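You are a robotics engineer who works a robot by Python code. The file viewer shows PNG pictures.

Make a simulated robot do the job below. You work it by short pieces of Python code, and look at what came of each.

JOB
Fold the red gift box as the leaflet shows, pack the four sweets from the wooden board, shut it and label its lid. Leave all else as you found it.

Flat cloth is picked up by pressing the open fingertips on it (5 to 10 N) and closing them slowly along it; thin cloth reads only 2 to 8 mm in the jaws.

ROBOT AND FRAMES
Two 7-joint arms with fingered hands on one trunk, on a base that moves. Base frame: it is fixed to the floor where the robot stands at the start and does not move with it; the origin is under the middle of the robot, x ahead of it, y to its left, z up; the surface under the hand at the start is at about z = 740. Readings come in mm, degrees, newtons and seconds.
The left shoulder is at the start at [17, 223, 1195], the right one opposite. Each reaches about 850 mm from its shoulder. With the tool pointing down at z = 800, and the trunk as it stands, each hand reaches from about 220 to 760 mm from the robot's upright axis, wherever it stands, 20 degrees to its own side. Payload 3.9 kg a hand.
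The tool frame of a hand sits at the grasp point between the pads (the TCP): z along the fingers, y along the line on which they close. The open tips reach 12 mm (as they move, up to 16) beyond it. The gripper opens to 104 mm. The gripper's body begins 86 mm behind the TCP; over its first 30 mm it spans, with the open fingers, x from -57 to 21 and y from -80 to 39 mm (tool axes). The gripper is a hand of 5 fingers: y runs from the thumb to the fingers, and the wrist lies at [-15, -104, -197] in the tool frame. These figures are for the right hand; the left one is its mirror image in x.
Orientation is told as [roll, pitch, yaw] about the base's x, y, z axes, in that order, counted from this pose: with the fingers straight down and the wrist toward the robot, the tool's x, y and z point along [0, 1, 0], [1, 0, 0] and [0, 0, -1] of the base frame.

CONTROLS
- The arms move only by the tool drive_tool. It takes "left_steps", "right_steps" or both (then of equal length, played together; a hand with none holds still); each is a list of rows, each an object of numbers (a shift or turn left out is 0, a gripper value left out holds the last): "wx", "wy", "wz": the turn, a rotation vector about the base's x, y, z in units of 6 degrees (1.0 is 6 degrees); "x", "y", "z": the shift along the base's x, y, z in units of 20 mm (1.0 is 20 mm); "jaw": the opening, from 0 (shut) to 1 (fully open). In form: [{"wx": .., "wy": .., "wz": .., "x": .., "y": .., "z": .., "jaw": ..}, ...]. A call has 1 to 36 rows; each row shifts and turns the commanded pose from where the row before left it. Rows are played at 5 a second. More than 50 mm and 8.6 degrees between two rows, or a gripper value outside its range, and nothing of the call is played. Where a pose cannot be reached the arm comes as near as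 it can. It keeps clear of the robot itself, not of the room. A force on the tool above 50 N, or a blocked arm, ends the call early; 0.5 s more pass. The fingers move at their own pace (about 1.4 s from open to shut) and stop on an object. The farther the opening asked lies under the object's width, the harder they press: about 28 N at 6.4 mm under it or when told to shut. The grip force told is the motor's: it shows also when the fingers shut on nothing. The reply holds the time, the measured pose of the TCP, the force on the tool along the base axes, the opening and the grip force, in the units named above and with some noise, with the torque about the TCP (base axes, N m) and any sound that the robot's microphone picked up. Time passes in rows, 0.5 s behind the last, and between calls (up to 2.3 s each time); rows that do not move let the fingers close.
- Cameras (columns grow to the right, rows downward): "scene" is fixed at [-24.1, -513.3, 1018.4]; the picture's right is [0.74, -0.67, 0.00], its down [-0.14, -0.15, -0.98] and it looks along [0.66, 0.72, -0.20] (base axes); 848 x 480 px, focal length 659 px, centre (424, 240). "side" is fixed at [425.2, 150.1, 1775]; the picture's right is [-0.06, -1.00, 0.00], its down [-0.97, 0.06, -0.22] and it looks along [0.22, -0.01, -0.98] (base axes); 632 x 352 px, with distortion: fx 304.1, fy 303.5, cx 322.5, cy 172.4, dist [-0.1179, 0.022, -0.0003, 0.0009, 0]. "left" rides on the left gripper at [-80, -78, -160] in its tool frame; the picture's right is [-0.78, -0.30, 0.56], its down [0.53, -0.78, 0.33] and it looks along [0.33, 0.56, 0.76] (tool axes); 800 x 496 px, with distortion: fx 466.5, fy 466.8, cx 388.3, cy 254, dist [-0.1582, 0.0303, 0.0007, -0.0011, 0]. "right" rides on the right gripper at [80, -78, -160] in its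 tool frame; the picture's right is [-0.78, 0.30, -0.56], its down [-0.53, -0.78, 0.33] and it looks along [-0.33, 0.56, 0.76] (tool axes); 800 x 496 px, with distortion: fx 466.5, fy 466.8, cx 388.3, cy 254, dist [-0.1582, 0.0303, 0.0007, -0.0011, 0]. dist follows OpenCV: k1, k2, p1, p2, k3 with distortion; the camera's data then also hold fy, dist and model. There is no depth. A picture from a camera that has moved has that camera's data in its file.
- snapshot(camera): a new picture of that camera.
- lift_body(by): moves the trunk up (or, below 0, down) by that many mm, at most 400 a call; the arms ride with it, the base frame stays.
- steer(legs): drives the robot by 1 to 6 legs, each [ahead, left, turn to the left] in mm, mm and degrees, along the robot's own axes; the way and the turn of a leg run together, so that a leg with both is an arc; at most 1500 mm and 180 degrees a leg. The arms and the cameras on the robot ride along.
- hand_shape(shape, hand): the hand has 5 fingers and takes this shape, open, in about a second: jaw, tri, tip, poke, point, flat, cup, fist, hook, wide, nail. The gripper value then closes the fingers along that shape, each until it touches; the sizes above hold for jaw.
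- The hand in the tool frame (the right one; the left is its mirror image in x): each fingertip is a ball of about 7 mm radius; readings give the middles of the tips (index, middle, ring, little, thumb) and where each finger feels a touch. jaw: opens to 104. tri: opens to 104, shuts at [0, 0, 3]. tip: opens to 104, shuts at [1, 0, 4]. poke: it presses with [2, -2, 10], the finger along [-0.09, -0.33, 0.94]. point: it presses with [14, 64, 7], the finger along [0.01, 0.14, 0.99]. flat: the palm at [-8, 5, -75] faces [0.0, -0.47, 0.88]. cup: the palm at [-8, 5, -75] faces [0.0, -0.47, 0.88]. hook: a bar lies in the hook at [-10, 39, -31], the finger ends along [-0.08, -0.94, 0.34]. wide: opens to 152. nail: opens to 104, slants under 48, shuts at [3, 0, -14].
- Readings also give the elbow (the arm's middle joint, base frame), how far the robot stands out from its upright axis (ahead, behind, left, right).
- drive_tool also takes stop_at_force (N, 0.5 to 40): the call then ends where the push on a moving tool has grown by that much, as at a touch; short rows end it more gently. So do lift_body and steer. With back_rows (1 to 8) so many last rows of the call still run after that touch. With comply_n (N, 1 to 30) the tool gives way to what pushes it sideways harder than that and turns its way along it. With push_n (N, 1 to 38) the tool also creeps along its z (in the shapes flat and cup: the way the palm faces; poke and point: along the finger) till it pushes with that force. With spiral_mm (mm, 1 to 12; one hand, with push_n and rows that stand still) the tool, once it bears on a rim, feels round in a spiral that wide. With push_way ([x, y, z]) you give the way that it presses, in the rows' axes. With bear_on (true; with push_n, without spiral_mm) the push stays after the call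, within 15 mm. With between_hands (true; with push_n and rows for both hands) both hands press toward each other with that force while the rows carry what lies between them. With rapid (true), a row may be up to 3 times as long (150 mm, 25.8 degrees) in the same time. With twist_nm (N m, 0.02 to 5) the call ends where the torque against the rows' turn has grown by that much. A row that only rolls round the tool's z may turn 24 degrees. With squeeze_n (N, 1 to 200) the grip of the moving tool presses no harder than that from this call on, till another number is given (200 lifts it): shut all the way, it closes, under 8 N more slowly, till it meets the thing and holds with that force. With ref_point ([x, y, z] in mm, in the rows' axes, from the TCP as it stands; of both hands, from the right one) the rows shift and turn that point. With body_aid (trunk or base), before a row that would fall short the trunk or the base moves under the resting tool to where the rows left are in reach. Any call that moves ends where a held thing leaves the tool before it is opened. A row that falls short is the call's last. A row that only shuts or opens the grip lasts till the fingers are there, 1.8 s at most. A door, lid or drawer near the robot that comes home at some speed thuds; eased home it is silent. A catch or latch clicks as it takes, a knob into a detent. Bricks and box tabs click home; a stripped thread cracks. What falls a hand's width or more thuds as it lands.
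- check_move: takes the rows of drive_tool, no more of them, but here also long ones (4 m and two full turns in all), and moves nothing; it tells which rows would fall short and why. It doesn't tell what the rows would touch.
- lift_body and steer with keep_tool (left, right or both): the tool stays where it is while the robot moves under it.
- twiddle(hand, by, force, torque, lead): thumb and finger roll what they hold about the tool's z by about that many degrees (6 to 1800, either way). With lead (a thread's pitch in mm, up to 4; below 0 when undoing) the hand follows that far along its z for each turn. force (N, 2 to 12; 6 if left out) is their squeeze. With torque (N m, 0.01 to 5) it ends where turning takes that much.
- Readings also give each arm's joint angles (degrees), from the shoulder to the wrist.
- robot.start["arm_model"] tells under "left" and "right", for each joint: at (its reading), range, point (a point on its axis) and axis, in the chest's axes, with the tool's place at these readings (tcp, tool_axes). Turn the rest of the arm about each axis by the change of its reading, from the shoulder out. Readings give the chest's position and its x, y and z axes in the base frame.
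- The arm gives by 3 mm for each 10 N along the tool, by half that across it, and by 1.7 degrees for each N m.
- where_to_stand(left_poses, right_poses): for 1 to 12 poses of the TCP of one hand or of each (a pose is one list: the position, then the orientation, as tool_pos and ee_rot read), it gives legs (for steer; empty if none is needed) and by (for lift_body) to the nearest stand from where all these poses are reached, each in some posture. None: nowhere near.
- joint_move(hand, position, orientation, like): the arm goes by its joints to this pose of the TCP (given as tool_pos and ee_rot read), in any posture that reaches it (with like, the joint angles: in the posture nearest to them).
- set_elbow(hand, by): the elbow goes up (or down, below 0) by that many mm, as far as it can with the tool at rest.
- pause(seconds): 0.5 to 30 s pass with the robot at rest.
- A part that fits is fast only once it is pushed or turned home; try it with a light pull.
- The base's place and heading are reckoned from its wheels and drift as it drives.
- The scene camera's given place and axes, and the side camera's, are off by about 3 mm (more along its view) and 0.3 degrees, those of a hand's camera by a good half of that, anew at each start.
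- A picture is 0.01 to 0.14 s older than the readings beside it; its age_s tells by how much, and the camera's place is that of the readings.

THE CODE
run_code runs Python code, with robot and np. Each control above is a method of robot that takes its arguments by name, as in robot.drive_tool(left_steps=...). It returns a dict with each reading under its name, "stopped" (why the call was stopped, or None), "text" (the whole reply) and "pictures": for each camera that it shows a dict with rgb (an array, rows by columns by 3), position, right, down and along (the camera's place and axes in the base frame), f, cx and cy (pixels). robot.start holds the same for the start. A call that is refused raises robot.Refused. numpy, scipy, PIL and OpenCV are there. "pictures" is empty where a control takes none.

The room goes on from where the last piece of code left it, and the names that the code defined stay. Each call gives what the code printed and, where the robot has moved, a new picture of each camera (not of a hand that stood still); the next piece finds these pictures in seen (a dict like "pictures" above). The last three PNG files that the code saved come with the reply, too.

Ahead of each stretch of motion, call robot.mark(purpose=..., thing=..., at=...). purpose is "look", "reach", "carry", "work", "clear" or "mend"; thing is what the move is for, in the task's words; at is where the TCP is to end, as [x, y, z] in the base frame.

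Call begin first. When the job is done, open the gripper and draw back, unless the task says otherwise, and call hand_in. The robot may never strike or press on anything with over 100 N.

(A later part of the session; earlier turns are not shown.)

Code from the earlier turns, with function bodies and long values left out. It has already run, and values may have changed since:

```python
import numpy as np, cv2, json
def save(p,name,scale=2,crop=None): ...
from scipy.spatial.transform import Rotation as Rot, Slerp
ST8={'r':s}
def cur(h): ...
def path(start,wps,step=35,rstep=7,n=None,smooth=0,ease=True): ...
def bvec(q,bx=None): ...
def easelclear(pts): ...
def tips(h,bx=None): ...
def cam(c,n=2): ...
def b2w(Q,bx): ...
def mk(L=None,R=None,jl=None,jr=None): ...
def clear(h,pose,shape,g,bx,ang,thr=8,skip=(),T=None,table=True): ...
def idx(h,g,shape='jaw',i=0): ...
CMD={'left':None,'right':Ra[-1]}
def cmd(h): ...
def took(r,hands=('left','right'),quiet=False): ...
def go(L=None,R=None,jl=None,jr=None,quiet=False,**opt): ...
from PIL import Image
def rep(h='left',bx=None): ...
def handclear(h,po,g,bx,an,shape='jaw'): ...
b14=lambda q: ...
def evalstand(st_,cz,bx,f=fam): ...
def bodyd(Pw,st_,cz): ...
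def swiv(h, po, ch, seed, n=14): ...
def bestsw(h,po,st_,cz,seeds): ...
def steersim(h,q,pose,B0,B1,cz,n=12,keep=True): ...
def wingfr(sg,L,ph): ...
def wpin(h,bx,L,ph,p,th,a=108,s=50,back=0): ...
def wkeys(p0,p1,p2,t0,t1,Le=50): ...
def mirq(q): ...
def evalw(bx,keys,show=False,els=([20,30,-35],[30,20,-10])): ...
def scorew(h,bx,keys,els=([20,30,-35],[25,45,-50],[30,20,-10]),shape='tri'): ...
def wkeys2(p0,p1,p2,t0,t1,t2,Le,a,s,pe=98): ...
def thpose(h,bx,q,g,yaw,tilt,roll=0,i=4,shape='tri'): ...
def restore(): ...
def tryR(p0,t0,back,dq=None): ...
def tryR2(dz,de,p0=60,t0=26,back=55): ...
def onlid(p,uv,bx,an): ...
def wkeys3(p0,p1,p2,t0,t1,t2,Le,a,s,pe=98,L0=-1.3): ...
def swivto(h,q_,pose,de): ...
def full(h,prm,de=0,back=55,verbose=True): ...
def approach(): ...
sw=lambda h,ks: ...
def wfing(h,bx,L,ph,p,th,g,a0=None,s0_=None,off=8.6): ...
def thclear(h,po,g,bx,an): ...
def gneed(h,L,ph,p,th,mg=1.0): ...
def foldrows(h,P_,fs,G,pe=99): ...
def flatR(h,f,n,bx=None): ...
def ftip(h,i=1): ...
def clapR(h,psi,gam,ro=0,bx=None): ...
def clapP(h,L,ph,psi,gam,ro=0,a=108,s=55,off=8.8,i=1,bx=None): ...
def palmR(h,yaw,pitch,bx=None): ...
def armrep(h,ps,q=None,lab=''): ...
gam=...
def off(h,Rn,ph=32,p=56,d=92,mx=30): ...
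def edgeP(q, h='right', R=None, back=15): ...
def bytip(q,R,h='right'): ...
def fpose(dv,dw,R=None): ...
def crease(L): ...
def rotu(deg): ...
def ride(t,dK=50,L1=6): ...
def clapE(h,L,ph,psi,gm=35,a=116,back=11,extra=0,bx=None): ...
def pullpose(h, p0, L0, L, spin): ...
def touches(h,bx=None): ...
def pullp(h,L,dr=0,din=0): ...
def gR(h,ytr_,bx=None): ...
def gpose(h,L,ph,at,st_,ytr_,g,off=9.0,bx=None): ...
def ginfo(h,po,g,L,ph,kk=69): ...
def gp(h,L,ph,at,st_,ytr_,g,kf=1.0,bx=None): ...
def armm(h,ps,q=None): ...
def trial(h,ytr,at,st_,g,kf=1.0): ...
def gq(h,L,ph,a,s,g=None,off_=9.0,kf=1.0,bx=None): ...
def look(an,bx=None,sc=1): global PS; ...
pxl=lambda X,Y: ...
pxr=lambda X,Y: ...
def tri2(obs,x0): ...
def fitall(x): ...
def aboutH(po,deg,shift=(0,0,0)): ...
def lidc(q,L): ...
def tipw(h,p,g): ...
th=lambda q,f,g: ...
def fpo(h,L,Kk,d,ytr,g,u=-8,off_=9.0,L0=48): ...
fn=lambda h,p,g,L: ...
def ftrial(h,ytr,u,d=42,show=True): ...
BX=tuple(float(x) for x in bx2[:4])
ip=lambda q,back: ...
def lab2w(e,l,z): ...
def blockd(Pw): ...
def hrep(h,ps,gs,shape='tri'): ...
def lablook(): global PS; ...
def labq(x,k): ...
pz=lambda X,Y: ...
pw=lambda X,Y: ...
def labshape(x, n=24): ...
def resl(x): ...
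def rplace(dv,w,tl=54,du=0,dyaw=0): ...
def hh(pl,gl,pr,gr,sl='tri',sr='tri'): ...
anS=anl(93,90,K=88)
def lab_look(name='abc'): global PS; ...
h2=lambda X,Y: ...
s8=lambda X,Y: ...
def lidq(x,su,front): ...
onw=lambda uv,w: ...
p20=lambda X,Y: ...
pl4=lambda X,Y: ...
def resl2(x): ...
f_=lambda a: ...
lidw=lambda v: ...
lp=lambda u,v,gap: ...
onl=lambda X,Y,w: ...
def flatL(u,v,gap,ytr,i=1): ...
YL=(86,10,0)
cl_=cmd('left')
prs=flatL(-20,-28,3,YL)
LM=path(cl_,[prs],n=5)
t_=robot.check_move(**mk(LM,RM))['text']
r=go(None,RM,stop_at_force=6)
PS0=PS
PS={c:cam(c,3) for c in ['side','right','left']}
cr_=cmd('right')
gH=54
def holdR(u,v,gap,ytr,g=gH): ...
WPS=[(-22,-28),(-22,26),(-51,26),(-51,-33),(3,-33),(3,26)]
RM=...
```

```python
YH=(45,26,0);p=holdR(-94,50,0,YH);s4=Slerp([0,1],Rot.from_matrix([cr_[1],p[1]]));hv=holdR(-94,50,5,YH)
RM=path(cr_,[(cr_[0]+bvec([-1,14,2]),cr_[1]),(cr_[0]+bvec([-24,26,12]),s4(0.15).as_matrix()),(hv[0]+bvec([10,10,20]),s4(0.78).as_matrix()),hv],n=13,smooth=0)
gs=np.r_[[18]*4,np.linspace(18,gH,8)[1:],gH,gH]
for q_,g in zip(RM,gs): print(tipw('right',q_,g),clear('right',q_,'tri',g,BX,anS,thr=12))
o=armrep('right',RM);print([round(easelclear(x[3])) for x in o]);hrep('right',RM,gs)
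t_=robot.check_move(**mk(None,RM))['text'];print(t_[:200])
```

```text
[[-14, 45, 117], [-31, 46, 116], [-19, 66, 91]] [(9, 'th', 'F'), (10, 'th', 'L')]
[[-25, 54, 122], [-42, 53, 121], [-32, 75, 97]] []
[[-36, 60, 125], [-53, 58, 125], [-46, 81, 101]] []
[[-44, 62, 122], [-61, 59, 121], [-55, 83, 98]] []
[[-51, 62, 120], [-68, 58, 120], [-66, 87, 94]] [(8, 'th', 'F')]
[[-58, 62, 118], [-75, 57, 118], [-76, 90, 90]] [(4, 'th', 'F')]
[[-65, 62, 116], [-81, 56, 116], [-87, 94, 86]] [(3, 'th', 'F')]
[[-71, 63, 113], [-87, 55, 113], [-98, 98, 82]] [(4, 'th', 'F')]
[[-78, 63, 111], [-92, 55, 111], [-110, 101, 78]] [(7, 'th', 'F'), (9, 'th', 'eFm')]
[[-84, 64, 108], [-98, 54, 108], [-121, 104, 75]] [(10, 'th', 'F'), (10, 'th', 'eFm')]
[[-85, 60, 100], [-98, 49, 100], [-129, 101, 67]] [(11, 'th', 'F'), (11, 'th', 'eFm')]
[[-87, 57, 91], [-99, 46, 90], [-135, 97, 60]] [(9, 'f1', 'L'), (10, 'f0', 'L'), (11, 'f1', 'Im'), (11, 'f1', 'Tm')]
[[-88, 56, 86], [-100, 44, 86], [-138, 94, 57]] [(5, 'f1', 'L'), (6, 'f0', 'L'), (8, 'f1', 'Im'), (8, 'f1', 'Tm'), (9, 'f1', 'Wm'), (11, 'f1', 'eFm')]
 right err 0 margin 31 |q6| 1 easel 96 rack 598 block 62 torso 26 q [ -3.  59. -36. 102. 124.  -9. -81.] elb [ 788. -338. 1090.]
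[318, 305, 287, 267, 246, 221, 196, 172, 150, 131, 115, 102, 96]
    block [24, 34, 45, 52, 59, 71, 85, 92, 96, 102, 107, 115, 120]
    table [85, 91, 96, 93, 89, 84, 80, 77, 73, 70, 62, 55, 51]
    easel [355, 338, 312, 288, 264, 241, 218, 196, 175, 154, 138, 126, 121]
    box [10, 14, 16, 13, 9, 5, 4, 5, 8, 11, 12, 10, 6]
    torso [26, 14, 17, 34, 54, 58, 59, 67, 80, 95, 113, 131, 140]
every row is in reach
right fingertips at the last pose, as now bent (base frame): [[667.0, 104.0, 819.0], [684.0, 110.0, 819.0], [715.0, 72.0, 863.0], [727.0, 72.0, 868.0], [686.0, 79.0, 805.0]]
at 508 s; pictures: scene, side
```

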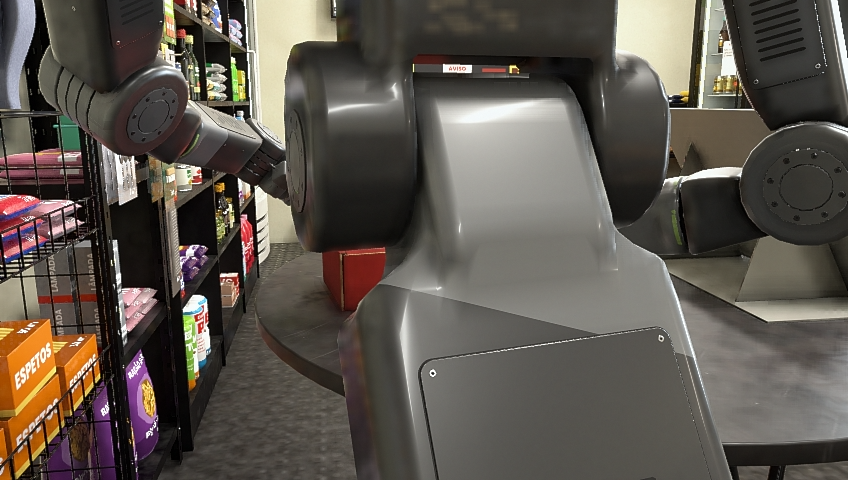

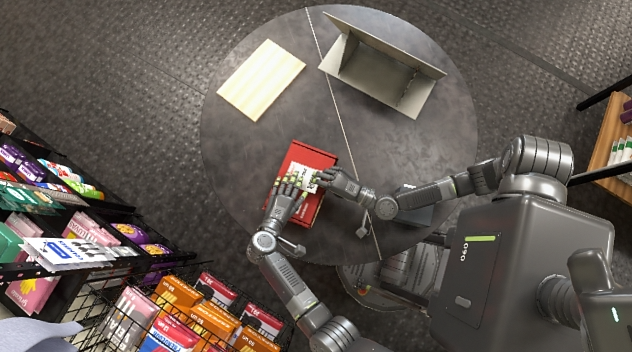

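```python
YH=(41,26,0);p=holdR(-91,52,0,YH);s4=Slerp([0,1],Rot.from_matrix([cr_[1],p[1]]));hv=holdR(-91,52,3,YH)
RM=path(cr_,[(cr_[0]+bvec([-1,14,2]),cr_[1]),(cr_[0]+bvec([-24,26,18]),s4(0.15).as_matrix()),(hv[0]+bvec([8,12,32]),s4(0.78).as_matrix()),hv],n=13,smooth=0)
print([clear('right',q_,'tri',g,BX,anS,thr=10) for q_,g in zip(RM,gs)]);o=armrep('right',RM)
t_=robot.check_move(**mk(None,RM))['text'];assert t_.startswith('every row'),t_
robot.mark(purpose='reach',thing='gift box (steady it while the label is smoothed)',at=p[0].round().tolist())
r=go(None,RM,None,gs/104);rep('right')
r=robot.drive_tool(right_steps=[{}]*4,push_n=13,push_way=[0,0,-1],bear_on=True);took(r,['right']);rep('right');print(tips('left'))
lab_look()
```

```text
[[(9, 'th', 'F')], [], [], [], [], [], [], [], [], [], [], [(10, 'f1', 'L')], [(3, 'f1', 'L'), (4, 'f0', 'L'), (9, 'f1', 'Im'), (9, 'f1', 'Tm'), (10, 'f1', 'Wm')]]
 right err 0 margin 29 |q6| 1 easel 100 rack 598 block 62 torso 26 q [ -1.  60. -42. 104. 135.  -1. -90.] elb [ 793. -336. 1096.]
t 511.7 stopped None
  right [675.3, 91.2, 815.0] [0.1, -25.8, 105.3] F [0.0, 0.9, -0.1] gap 52.3 gf 0.0 q [-0.0, 61.0, -43.0, 104.0, 133.0, -0.0, -87.0]
  > left_still pressing with: 12
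  > left_touch: [[-11.1, 94.5, -16.7], [11.2, 105.0, -14.9], -, -, -]
  > right joints allow a turn about the tool's z of: [170.0, -260.0]
  > stops so far: 2, the hardest at 54 N
left F [-0.17  0.36 12.6 ] M [-0.24  1.28 -0.1 ] tcp [ 75.3 -11.7  39.9]
right F [ 0.38 -0.82 -0.1 ] M [ 0.    0.01 -0.01] tcp [-112.5   76.3   72.8]
 y [ 34.9  34.1  -7.4  -7.9 -34.5] tips [[-84.4, 57.1, 85.0], [-98.0, 45.8, 83.7], [-151.7, 83.9, 120.2], [-162.7, 78.5, 125.3], [-132.1, 98.7, 55.0]]
 touch None
t 513.1 stopped None
  right [676.0, 91.7, 811.2] [-0.4, -26.9, 105.6] F [1.7, -3.7, 11.9] gap 54.6 gf 0.0 q [-3.0, 58.0, -39.0, 103.0, 132.0, -2.0, -88.0]
  > left_mean force: [-0.31, -0.53, 11.72]
  > left_still pressing with: 12
  > left_touch: [-, [11.1, 104.8, -16.0], -, -, -]
  > right_mean force: [0.28, -3.07, 9.64]
  > right_still pressing with: 13
  > right_touch: [-, [-10.7, 32.6, 11.1], -, -, -]
  > right joints allow a turn about the tool's z of: [180.0, -260.0]
  > stops so far: 2, the hardest at 54 N
left F [-0.02  0.76 11.7 ] M [-0.22  1.13 -0.05] tcp [ 75.7 -10.8  40.2]
right F [-3.11  2.63 11.9 ] M [-0.43 -0.2  -0.02] tcp [-113.    75.5   69. ]
 y [ 34.9  34.3  -7.4  -7.9 -34.5] tips [[-84.9, 56.6, 81.8], [-98.9, 45.7, 82.1], [-152.4, 84.0, 116.0], [-163.5, 78.7, 121.1], [-132.4, 97.6, 50.6]]
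 touch [None, [-10.7, 32.6, 11.1], None, None, None]
[[-13.3  -5.3  84. ]
 [-22.4 -28.4  82.6]
 [-12.6 -48.6  85.2]
 [ 13.8 -70.2  93.6]
 [ 28.4  28.   97.2]]
at 513 s; pictures: scene, right, side, a.png, b.png, c.png
```

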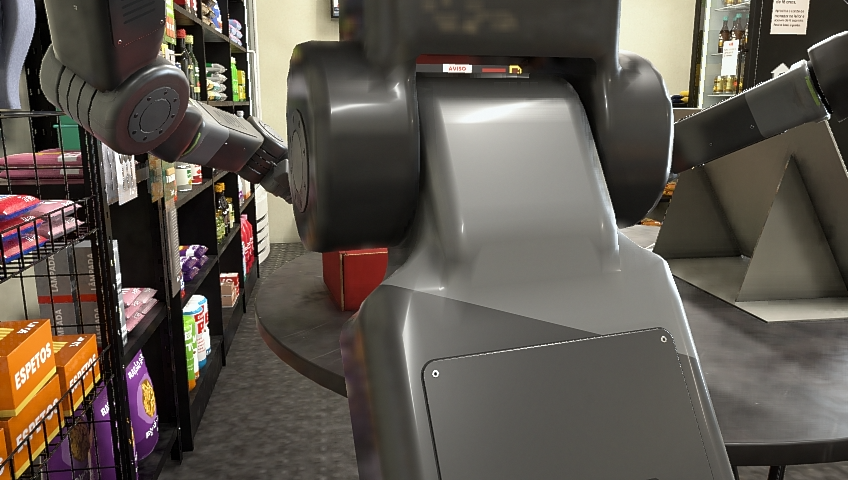

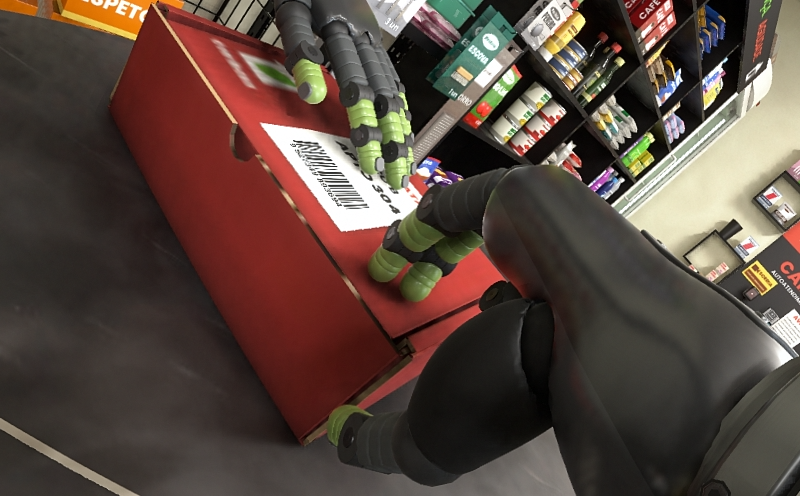

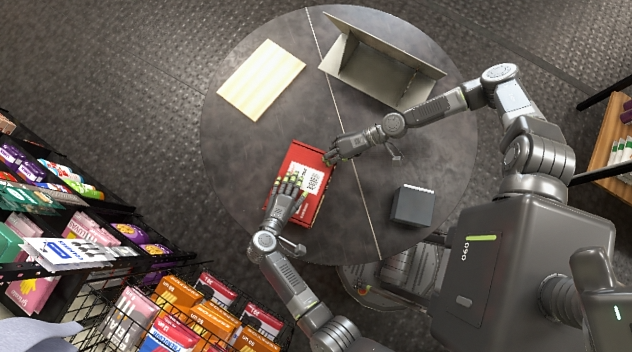

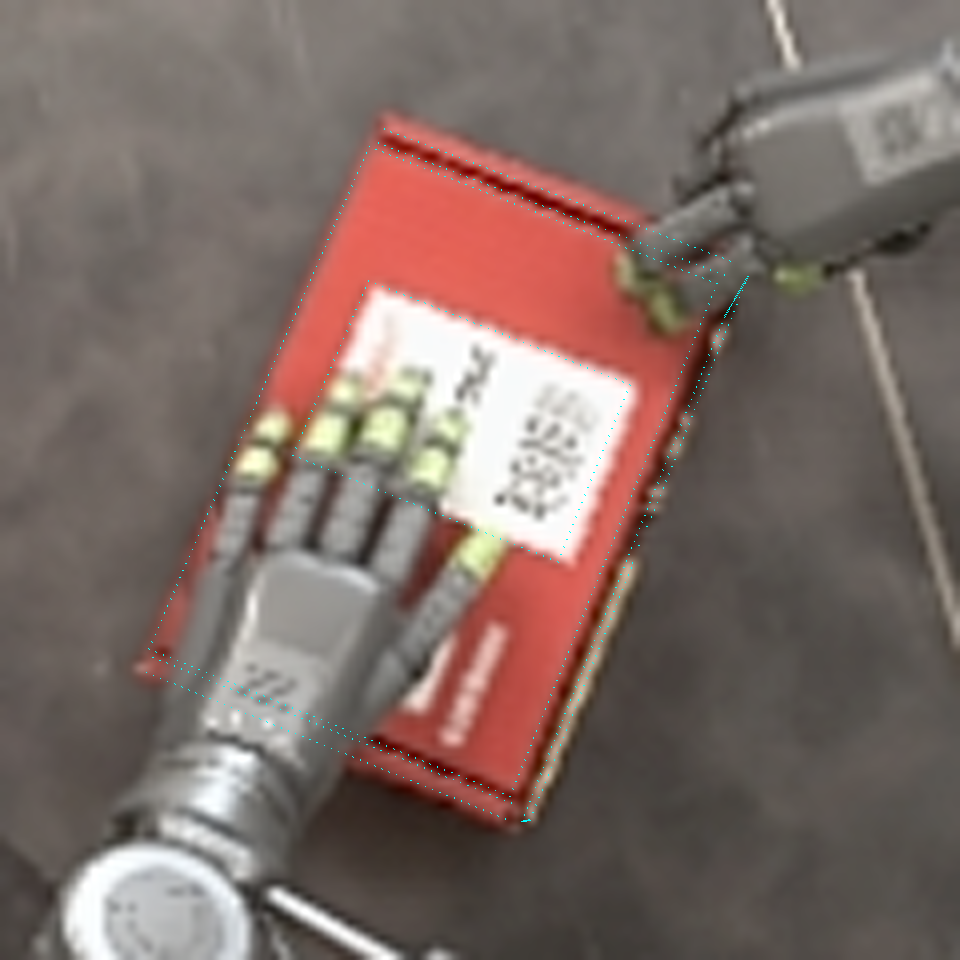

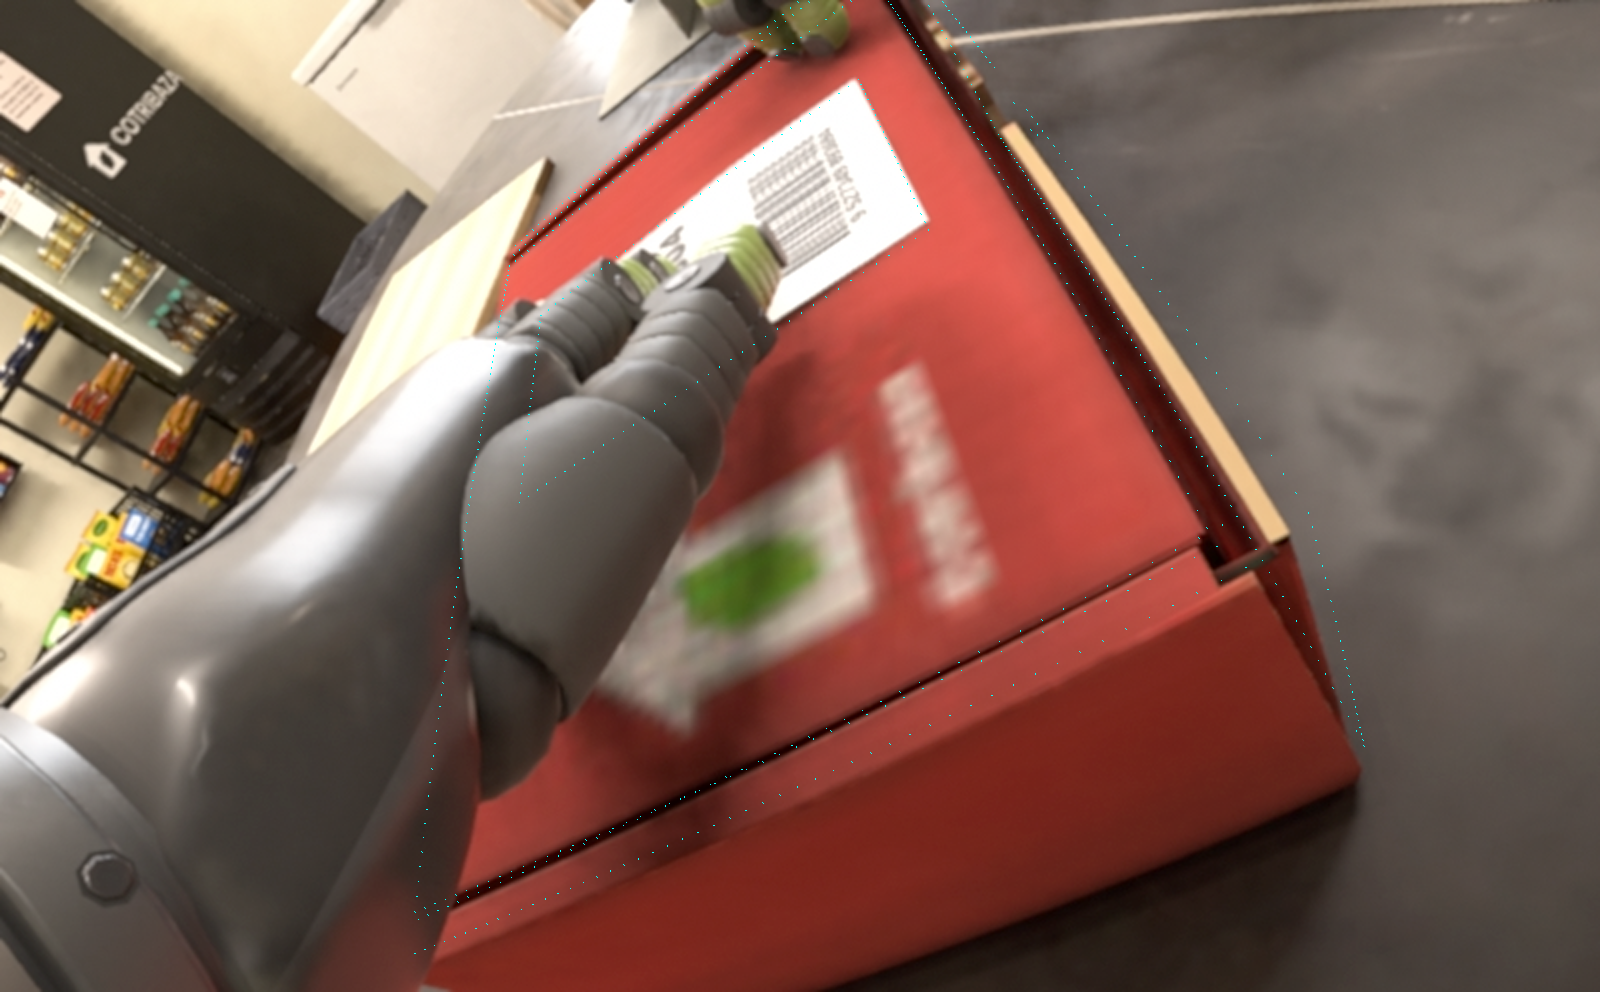

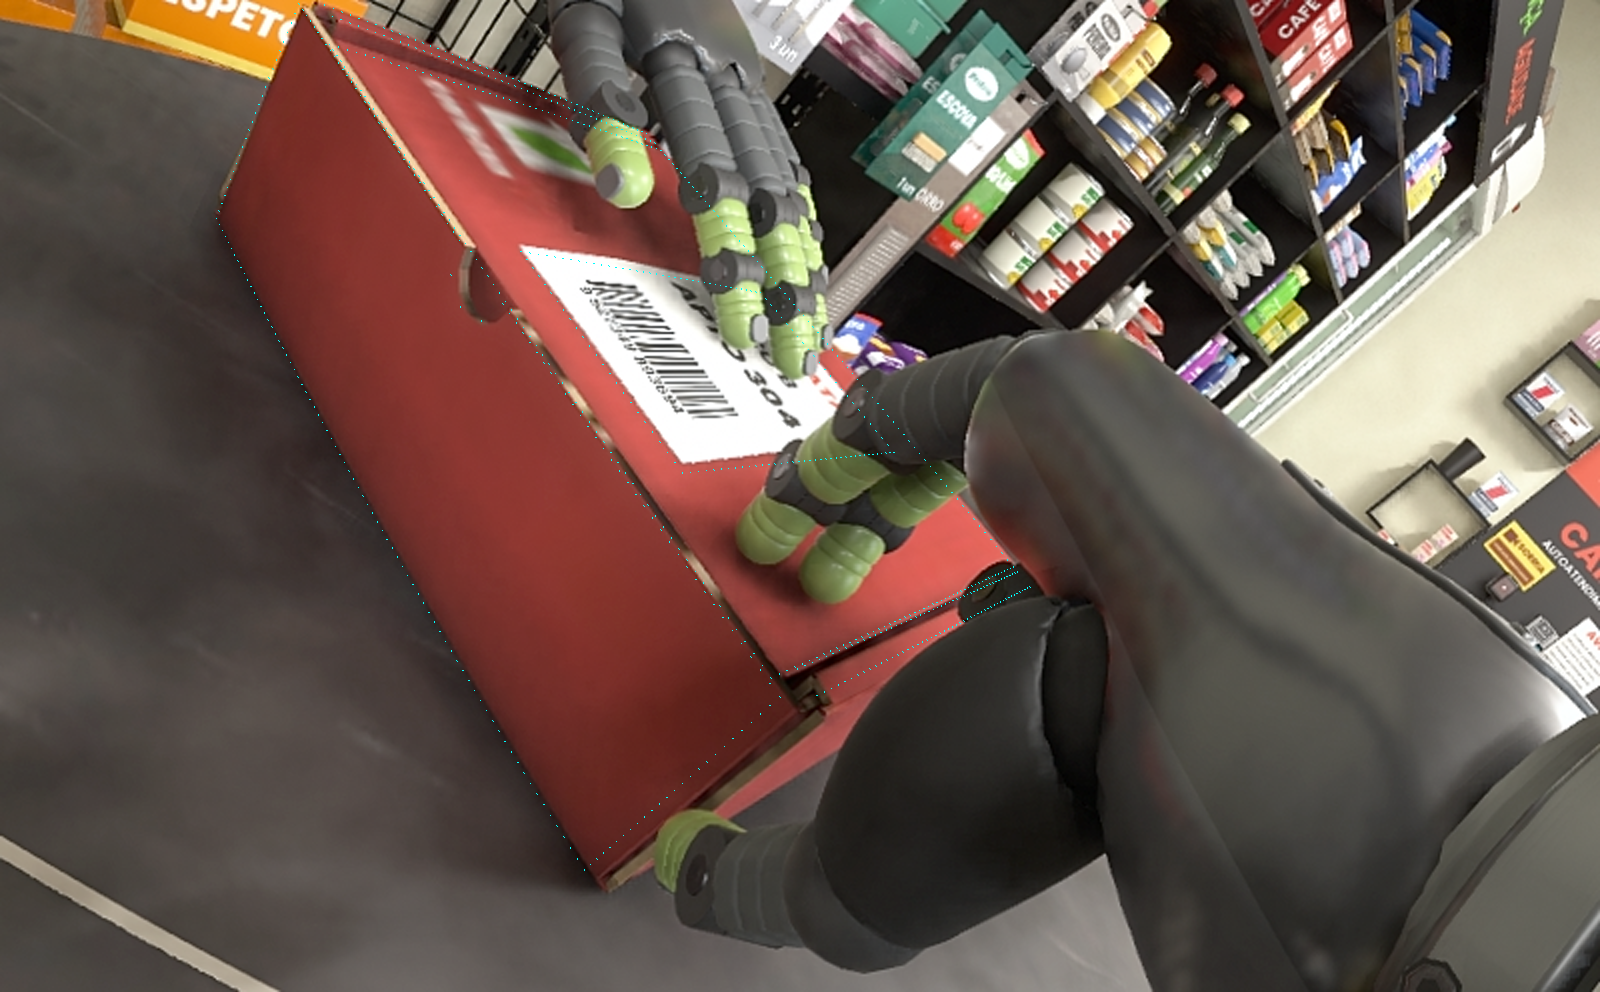

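```python
def wipe(wps,step=12,start=None,push=8,**kw):
    p0=np.array(start if start is not None else tips('left')[1][:2],float);R_=[]
    for w_ in wps:
        d_=np.array(w_,float)-p0;n=max(1,int(np.ceil(np.linalg.norm(d_)/step)));s_=bvec([d_[0],d_[1],-0.036*d_[1]])/n/20
        R_+=[dict(x=float(s_[0]),y=float(s_[1]),z=float(s_[2]))]*n;p0=np.array(w_,float)
    print(len(R_),'rows',robot.check_move(left_steps=R_)['text'][:24])
    r=robot.drive_tool(left_steps=R_,push_n=push,push_way=[0,0,-1],**kw);took(r,['left']);return r
robot.mark(purpose='work',thing='label (smooth it down)',at=(cur('left')[0]+bvec([2,24,0])).round().tolist())
PS0=PS;r=wipe([(-21,-4)],step=8,bear_on=True);rep('left');print(tips('right'))
PS={c:cam(c,3) for c in ['side','right']}
Image.fromarray(np.hstack([cv2.resize(p['right']['rgb'][60:300,200:460],None,fx=3,fy=3,interpolation=cv2.INTER_CUBIC) for p in (PS0,PS)])).save('a.png')
Image.fromarray(np.hstack([cv2.resize(p['side']['rgb'][135:215,275:345],None,fx=10,fy=10,interpolation=cv2.INTER_CUBIC) for p in (PS0,PS)])).save('c.png')
```

```text
4 rows every row is in reach
le
t 514.4 stopped None
  left [529.6, 231.1, 782.2] [0.6, -12.0, -20.0] F [2.6, 4.6, 8.4] gap 0.1 gf 0.1 q [37.0, 9.0, -50.0, 60.0, 79.0, -56.0, -71.0]
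  > left_still pressing with: 8
  > left_touch: [-, [15.6, 103.8, -15.3], -, -, -]
  > right_still pressing with: 13
  > right_touch: [-, [-11.6, 32.1, 11.9], -, -, -]
  > left joints allow a turn about the tool's z of: [40.0, -90.0]
  > stops so far: 2, the hardest at 54 N
left F [-0.41 -5.27  8.4 ] M [-0.07  0.85  0.44] tcp [78.7 11.3 40. ]
right F [-1.08  4.9  14.4 ] M [-0.43 -0.19  0.02] tcp [-112.1   74.7   70.8]
 y [ 95.8 104.5  98.1  75.9  55.8] tips [[-10.8, 14.9, 83.1], [-17.9, -11.9, 80.5], [-9.0, -29.6, 83.9], [17.4, -49.5, 92.7], [30.2, 49.0, 96.7]]
 touch [None, [15.6, 103.8, -15.3], None, None, None]
[[ -84.1   55.8   83.6]
 [ -98.5   45.9   82.4]
 [-151.7   83.3  117.8]
 [-162.7   77.9  122.9]
 [-131.6   96.7   52.4]]
at 514 s; pictures: scene, left, side, a.png, c.png
```

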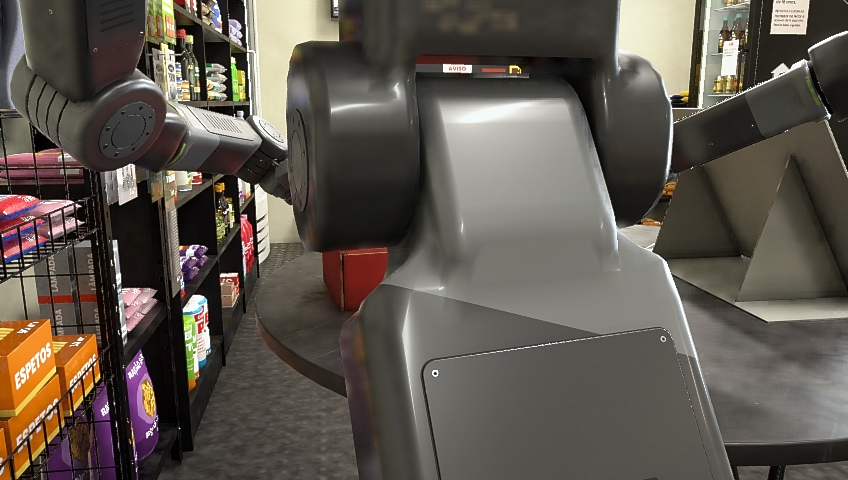

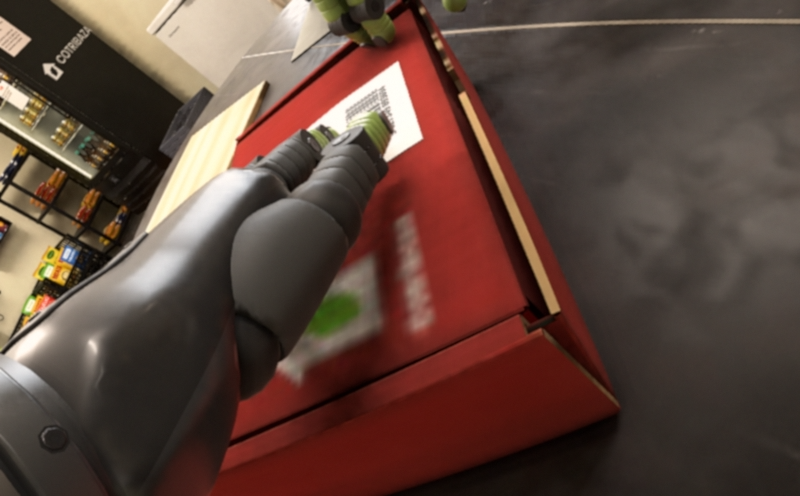

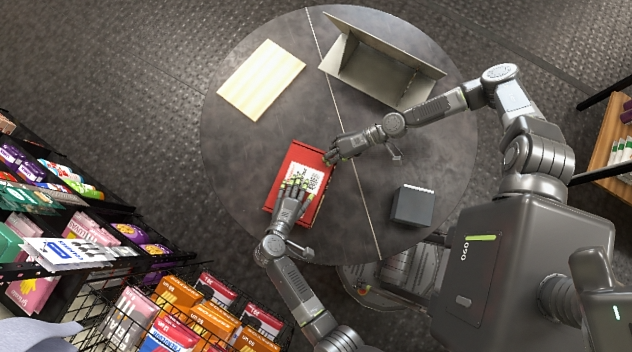

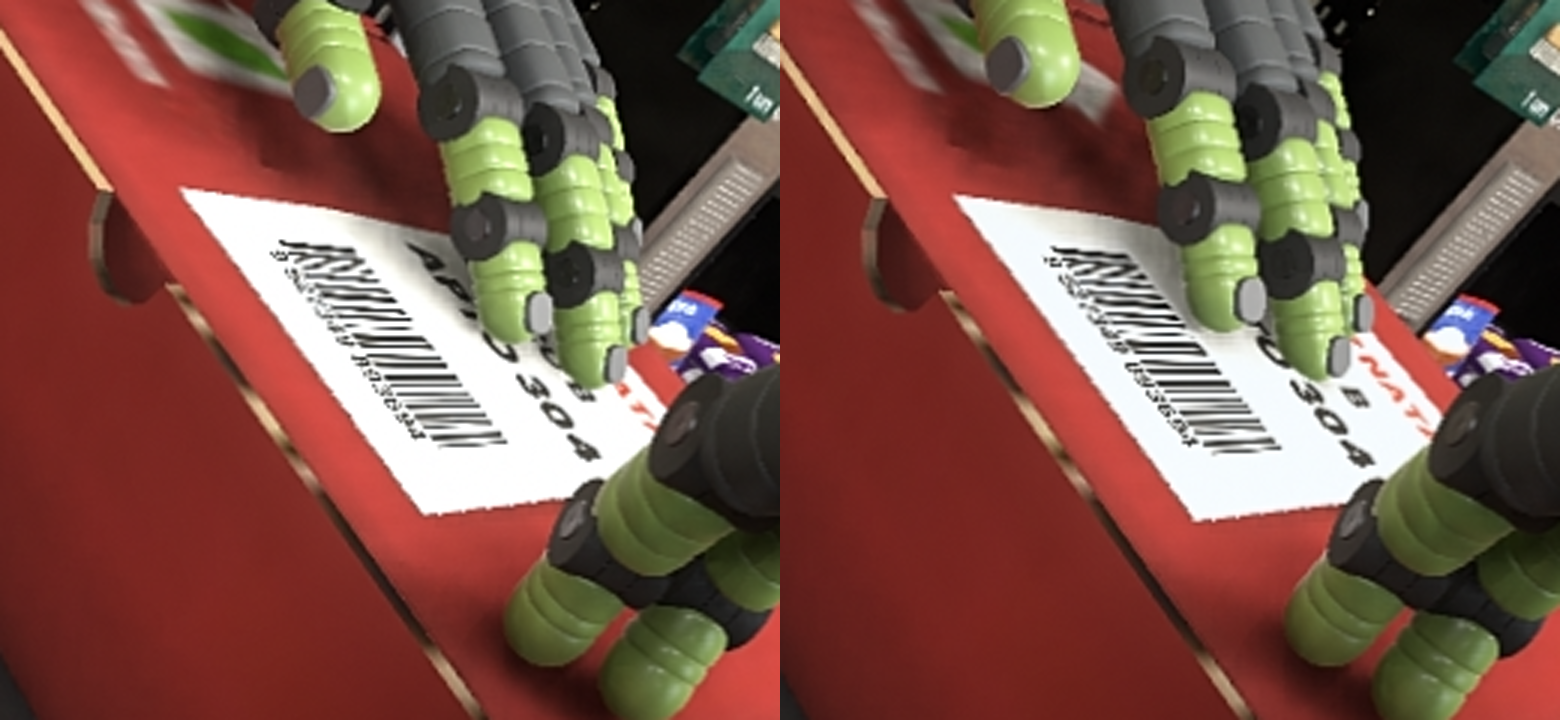

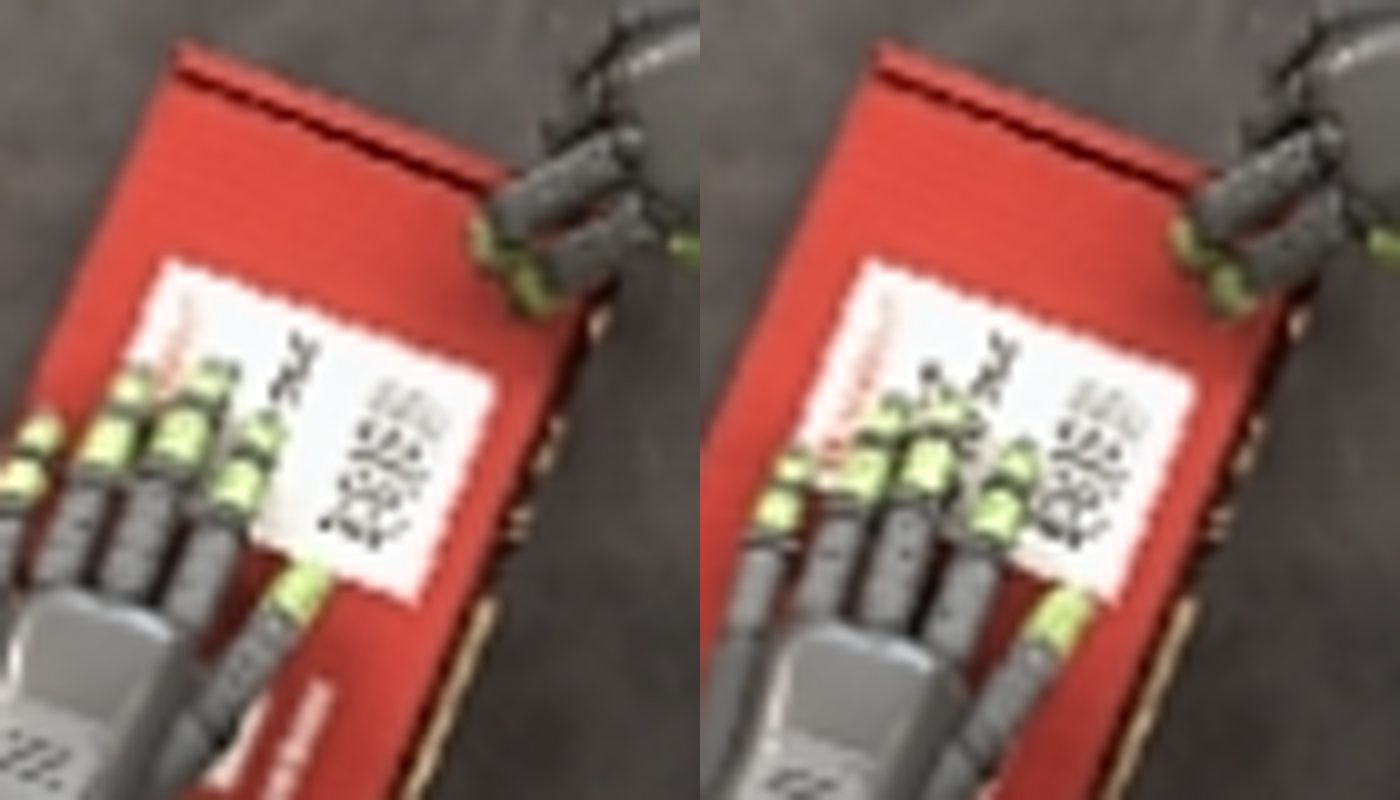

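```python
robot.mark(purpose='work',thing='label (smooth it down)',at=(cur('left')[0]+bvec([8,52,-2])).round().tolist())
PS0=PS;r=wipe([(-20,48),(-48,48),(-48,-55),(8,-55),(8,48),(-13,48)],step=13,start=(-21,-4),push=7);rep('left');print(tips('right'))
PS={c:cam(c,3) for c in ['side','right']}
Image.fromarray(np.hstack([cv2.resize(p['right']['rgb'][60:300,200:460],None,fx=3,fy=3,interpolation=cv2.INTER_CUBIC) for p in (PS0,PS)])).save('a.png')
Image.fromarray(np.hstack([cv2.resize(p['side']['rgb'][135:215,275:345],None,fx=10,fy=10,interpolation=cv2.INTER_CUBIC) for p in (PS0,PS)])).save('c.png')
```

```text
31 rows every row is in reach
le
t 521.2 stopped None
  left [498.1, 186.7, 783.3] [0.3, -11.9, -20.5] F [-2.1, 1.1, 8.0] gap 0.1 gf 0.0 q [28.0, 15.0, -49.0, 75.0, 73.0, -57.0, -64.0]
  > left_touch: [-, [7.4, 103.5, -14.0], -, -, -]
  > right_still pressing with: 13
  > right_touch: [-, [-11.1, 32.5, 12.7], -, -, -]
  > left joints allow a turn about the tool's z of: [130.0, -80.0]
  > stops so far: 2, the hardest at 54 N
left F [ 2.37 -0.11  8.  ] M [-0.12  0.76  0.05] tcp [88.4 64.8 41.1]
right F [-0.99 -1.9  11.9 ] M [-0.41 -0.13 -0.07] tcp [-112.7   72.5   70. ]
 y [ 95.8 104.6  97.7  75.9  55.8] tips [[-1.0, 69.2, 84.1], [-9.3, 48.7, 80.2], [0.5, 26.2, 84.4], [26.5, 4.4, 93.4], [40.2, 102.8, 97.9]]
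 touch [None, [7.4, 103.5, -14.0], None, None, None]
[[ -84.7   53.5   82.8]
 [ -99.4   41.9   81.9]
 [-152.2   81.2  117. ]
 [-163.2   75.9  122.1]
 [-132.1   94.5   51.6]]
at 521 s; pictures: scene, left, side, a.png, c.png
```

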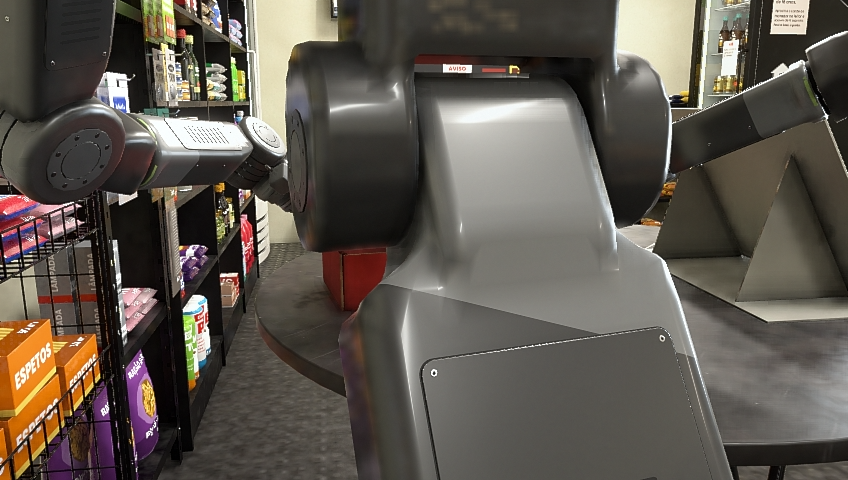

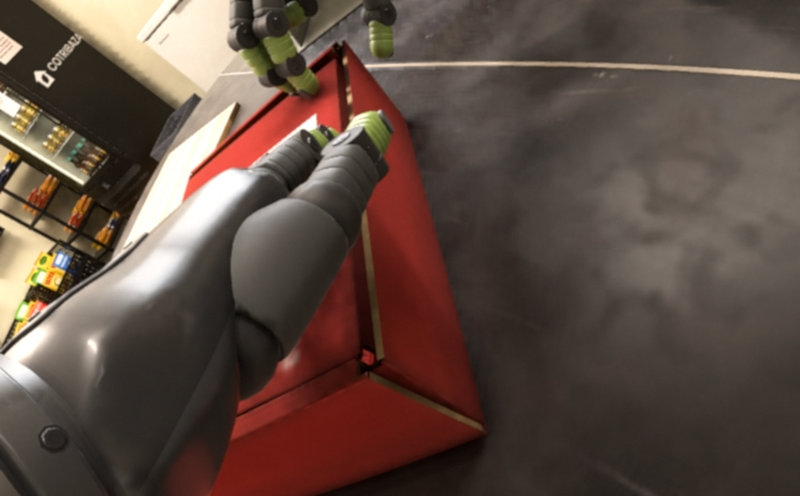

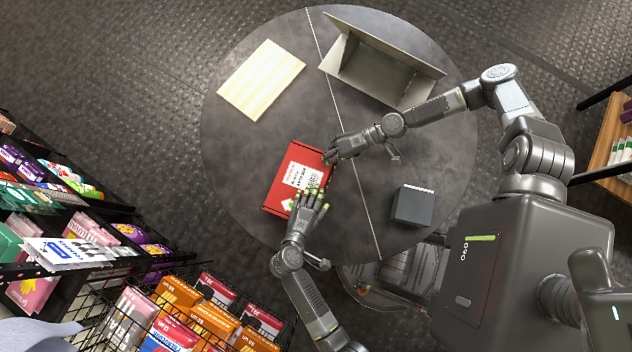

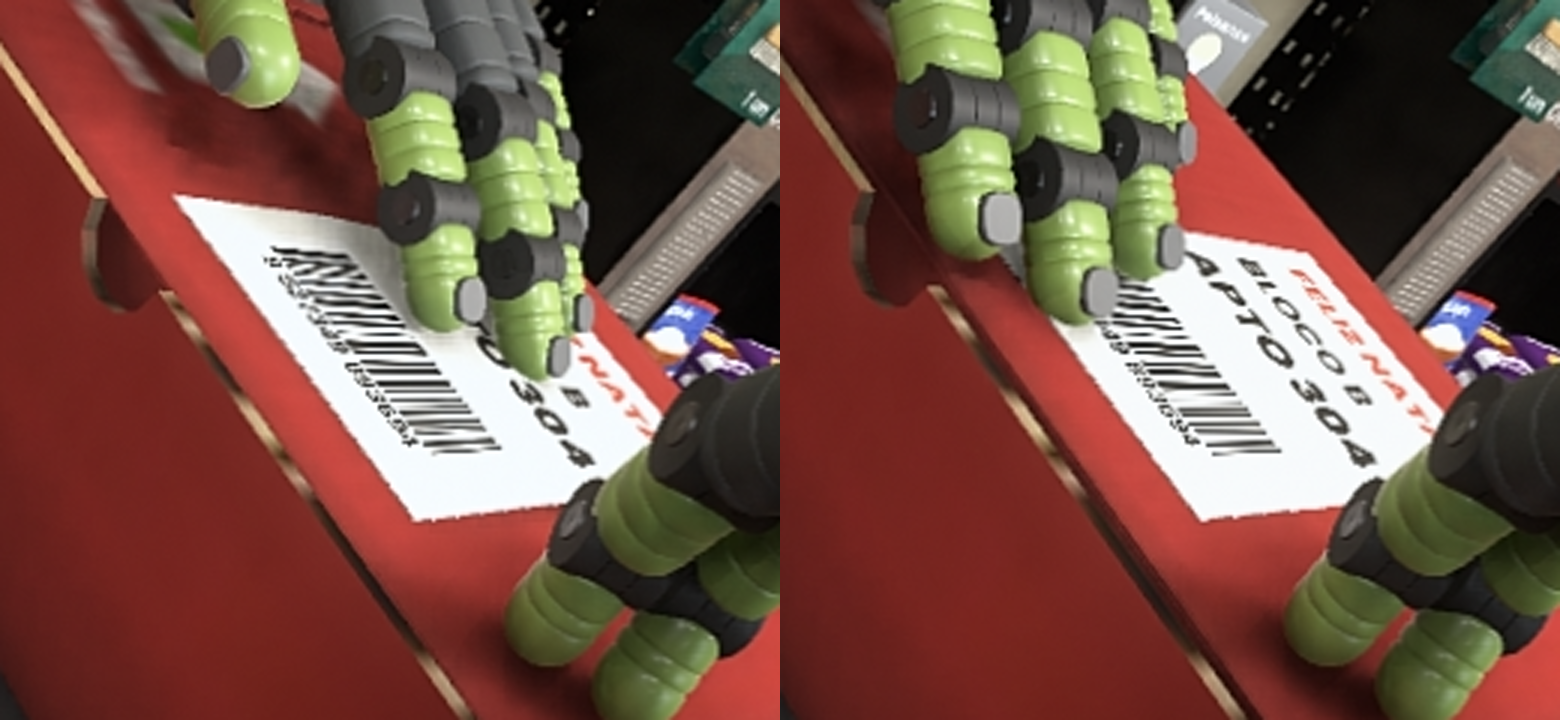

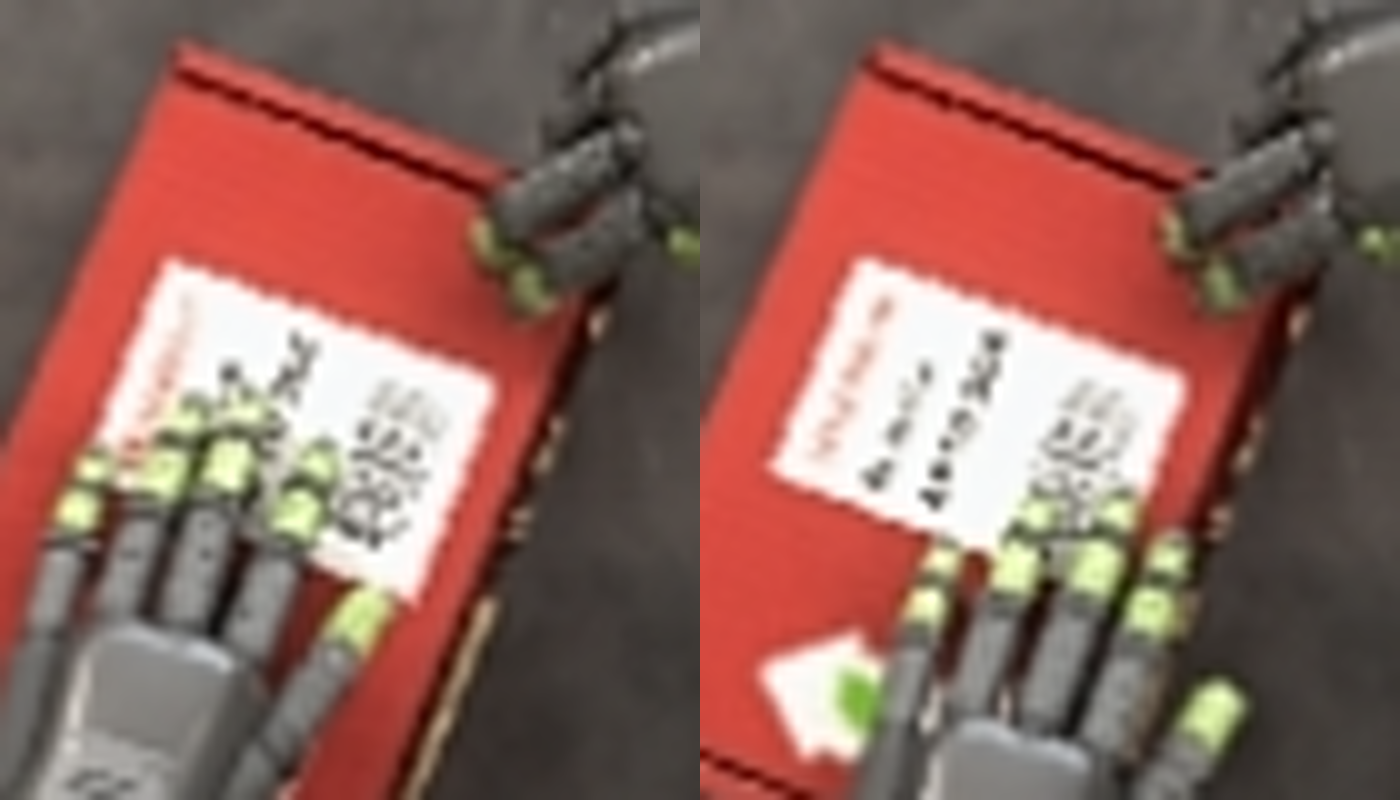

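```python
cl_=cur('left');cr_=cur('right')
LE_=path(cl_,[(cl_[0]+bvec([2,0,22]),cl_[1]),(cl_[0]+bvec([40,0,85]),cl_[1]),(cl_[0]+bvec([95,5,125]),cl_[1])],n=8,smooth=1)
RE_=path(cr_,[(cr_[0]+bvec([-1,2,22]),cr_[1]),(cr_[0]+bvec([-6,14,90]),cr_[1]),(cr_[0]+bvec([-10,25,150]),cr_[1])],n=8,smooth=1)
gs=np.r_[54,54,np.linspace(54,104,6)[1:],104]
o=armrep('left',LE_);o=armrep('right',RE_);print([round(easelclear(x[3])) for x in o]);hrep('right',RE_,gs);hrep('left',LE_,0,'flat');print(np.round(handclear('left',LE_[-1],0,BX,anS,'flat')))
t_=robot.check_move(**mk(LE_,RE_))['text'];print(t_[:100])
```

```text
left err 0 margin 39 |q6| 58 easel 672 rack 155 block 378 torso 129 q [ 31.  32. -41.  98.  81. -69. -53.] elb [  25.  130. 1034.]
 right err 0 margin 15 |q6| 0 easel 101 rack 792 block 171 torso 240 q [  7.  87. -46. 129. 145.  10. -81.] elb [ 840. -349. 1238.]
[101, 104, 110, 121, 133, 148, 162, 171]
    block [117, 133, 152, 172, 187, 189, 192, 198]
    table [60, 79, 98, 117, 136, 155, 172, 185]
    easel [133, 133, 136, 141, 142, 145, 149, 153]
    box [11, 14, 31, 50, 71, 91, 109, 122]
    torso [125, 123, 122, 121, 119, 118, 117, 116]
    block [212, 218, 227, 237, 249, 262, 274, 283]
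    table [90, 109, 129, 149, 166, 180, 192, 201]
    easel [445, 452, 463, 476, 490, 507, 523, 534]
    box [15, 34, 54, 73, 90, 104, 116, 123]
    torso [179, 180, 180, 181, 181, 180, 180, 181]
[188 123]
every row is in reach
left fingertips at the last pose, as now bent (base frame): [[489.0, 178.0, 94
at 521 s; pictures: scene, side
```

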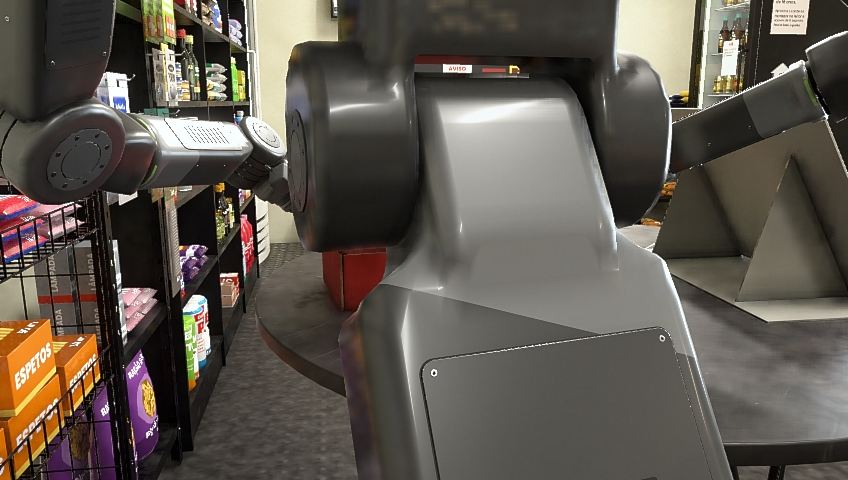

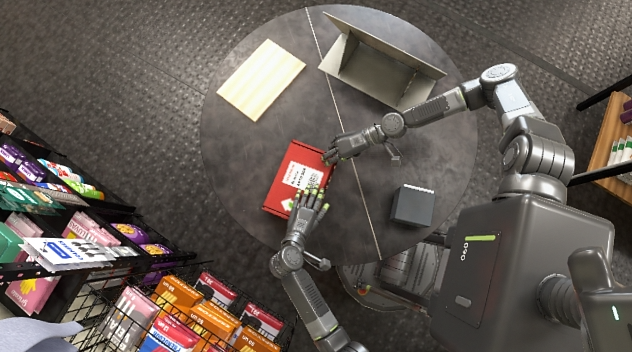

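```python
CMD['left']=None;CMD['right']=None
robot.mark(purpose='clear',thing='gift box',at=LE_[-1][0].round().tolist())
r=go(LE_,RE_,1.0,gs/104)
PS={c:cam(c,4) for c in ['side','right','left','scene']}
save(PS['side'],'a.png',scale=10,crop=(250,130,350,235));save(gam(PS['right']['rgb'],0.85),'b.png',scale=2);save(gam(PS['left']['rgb'],0.85),'c.png',scale=2)
```

```text
t 523.3 stopped None
  left [409.0, 223.1, 904.0] [0.1, -10.0, -20.9] F [0.4, -0.1, 0.6] gap 0.1 gf 0.2 q [32.0, 31.0, -42.0, 98.0, 80.0, -70.0, -52.0]
  right [675.0, 65.4, 962.6] [0.1, -25.7, 105.8] F [-0.1, -0.4, -0.1] gap 103.4 gf 0.2 q [19.0, 88.0, -58.0, 129.0, 151.0, 9.0, -85.0]
  > left joints allow a turn about the tool's z of: [150.0, -140.0]
  > right joints allow a turn about the tool's z of: [30.0, -210.0]
  > stops so far: 2, the hardest at 54 N
at 523 s; pictures: scene, right, left, side, a.png, b.png, c.png
```

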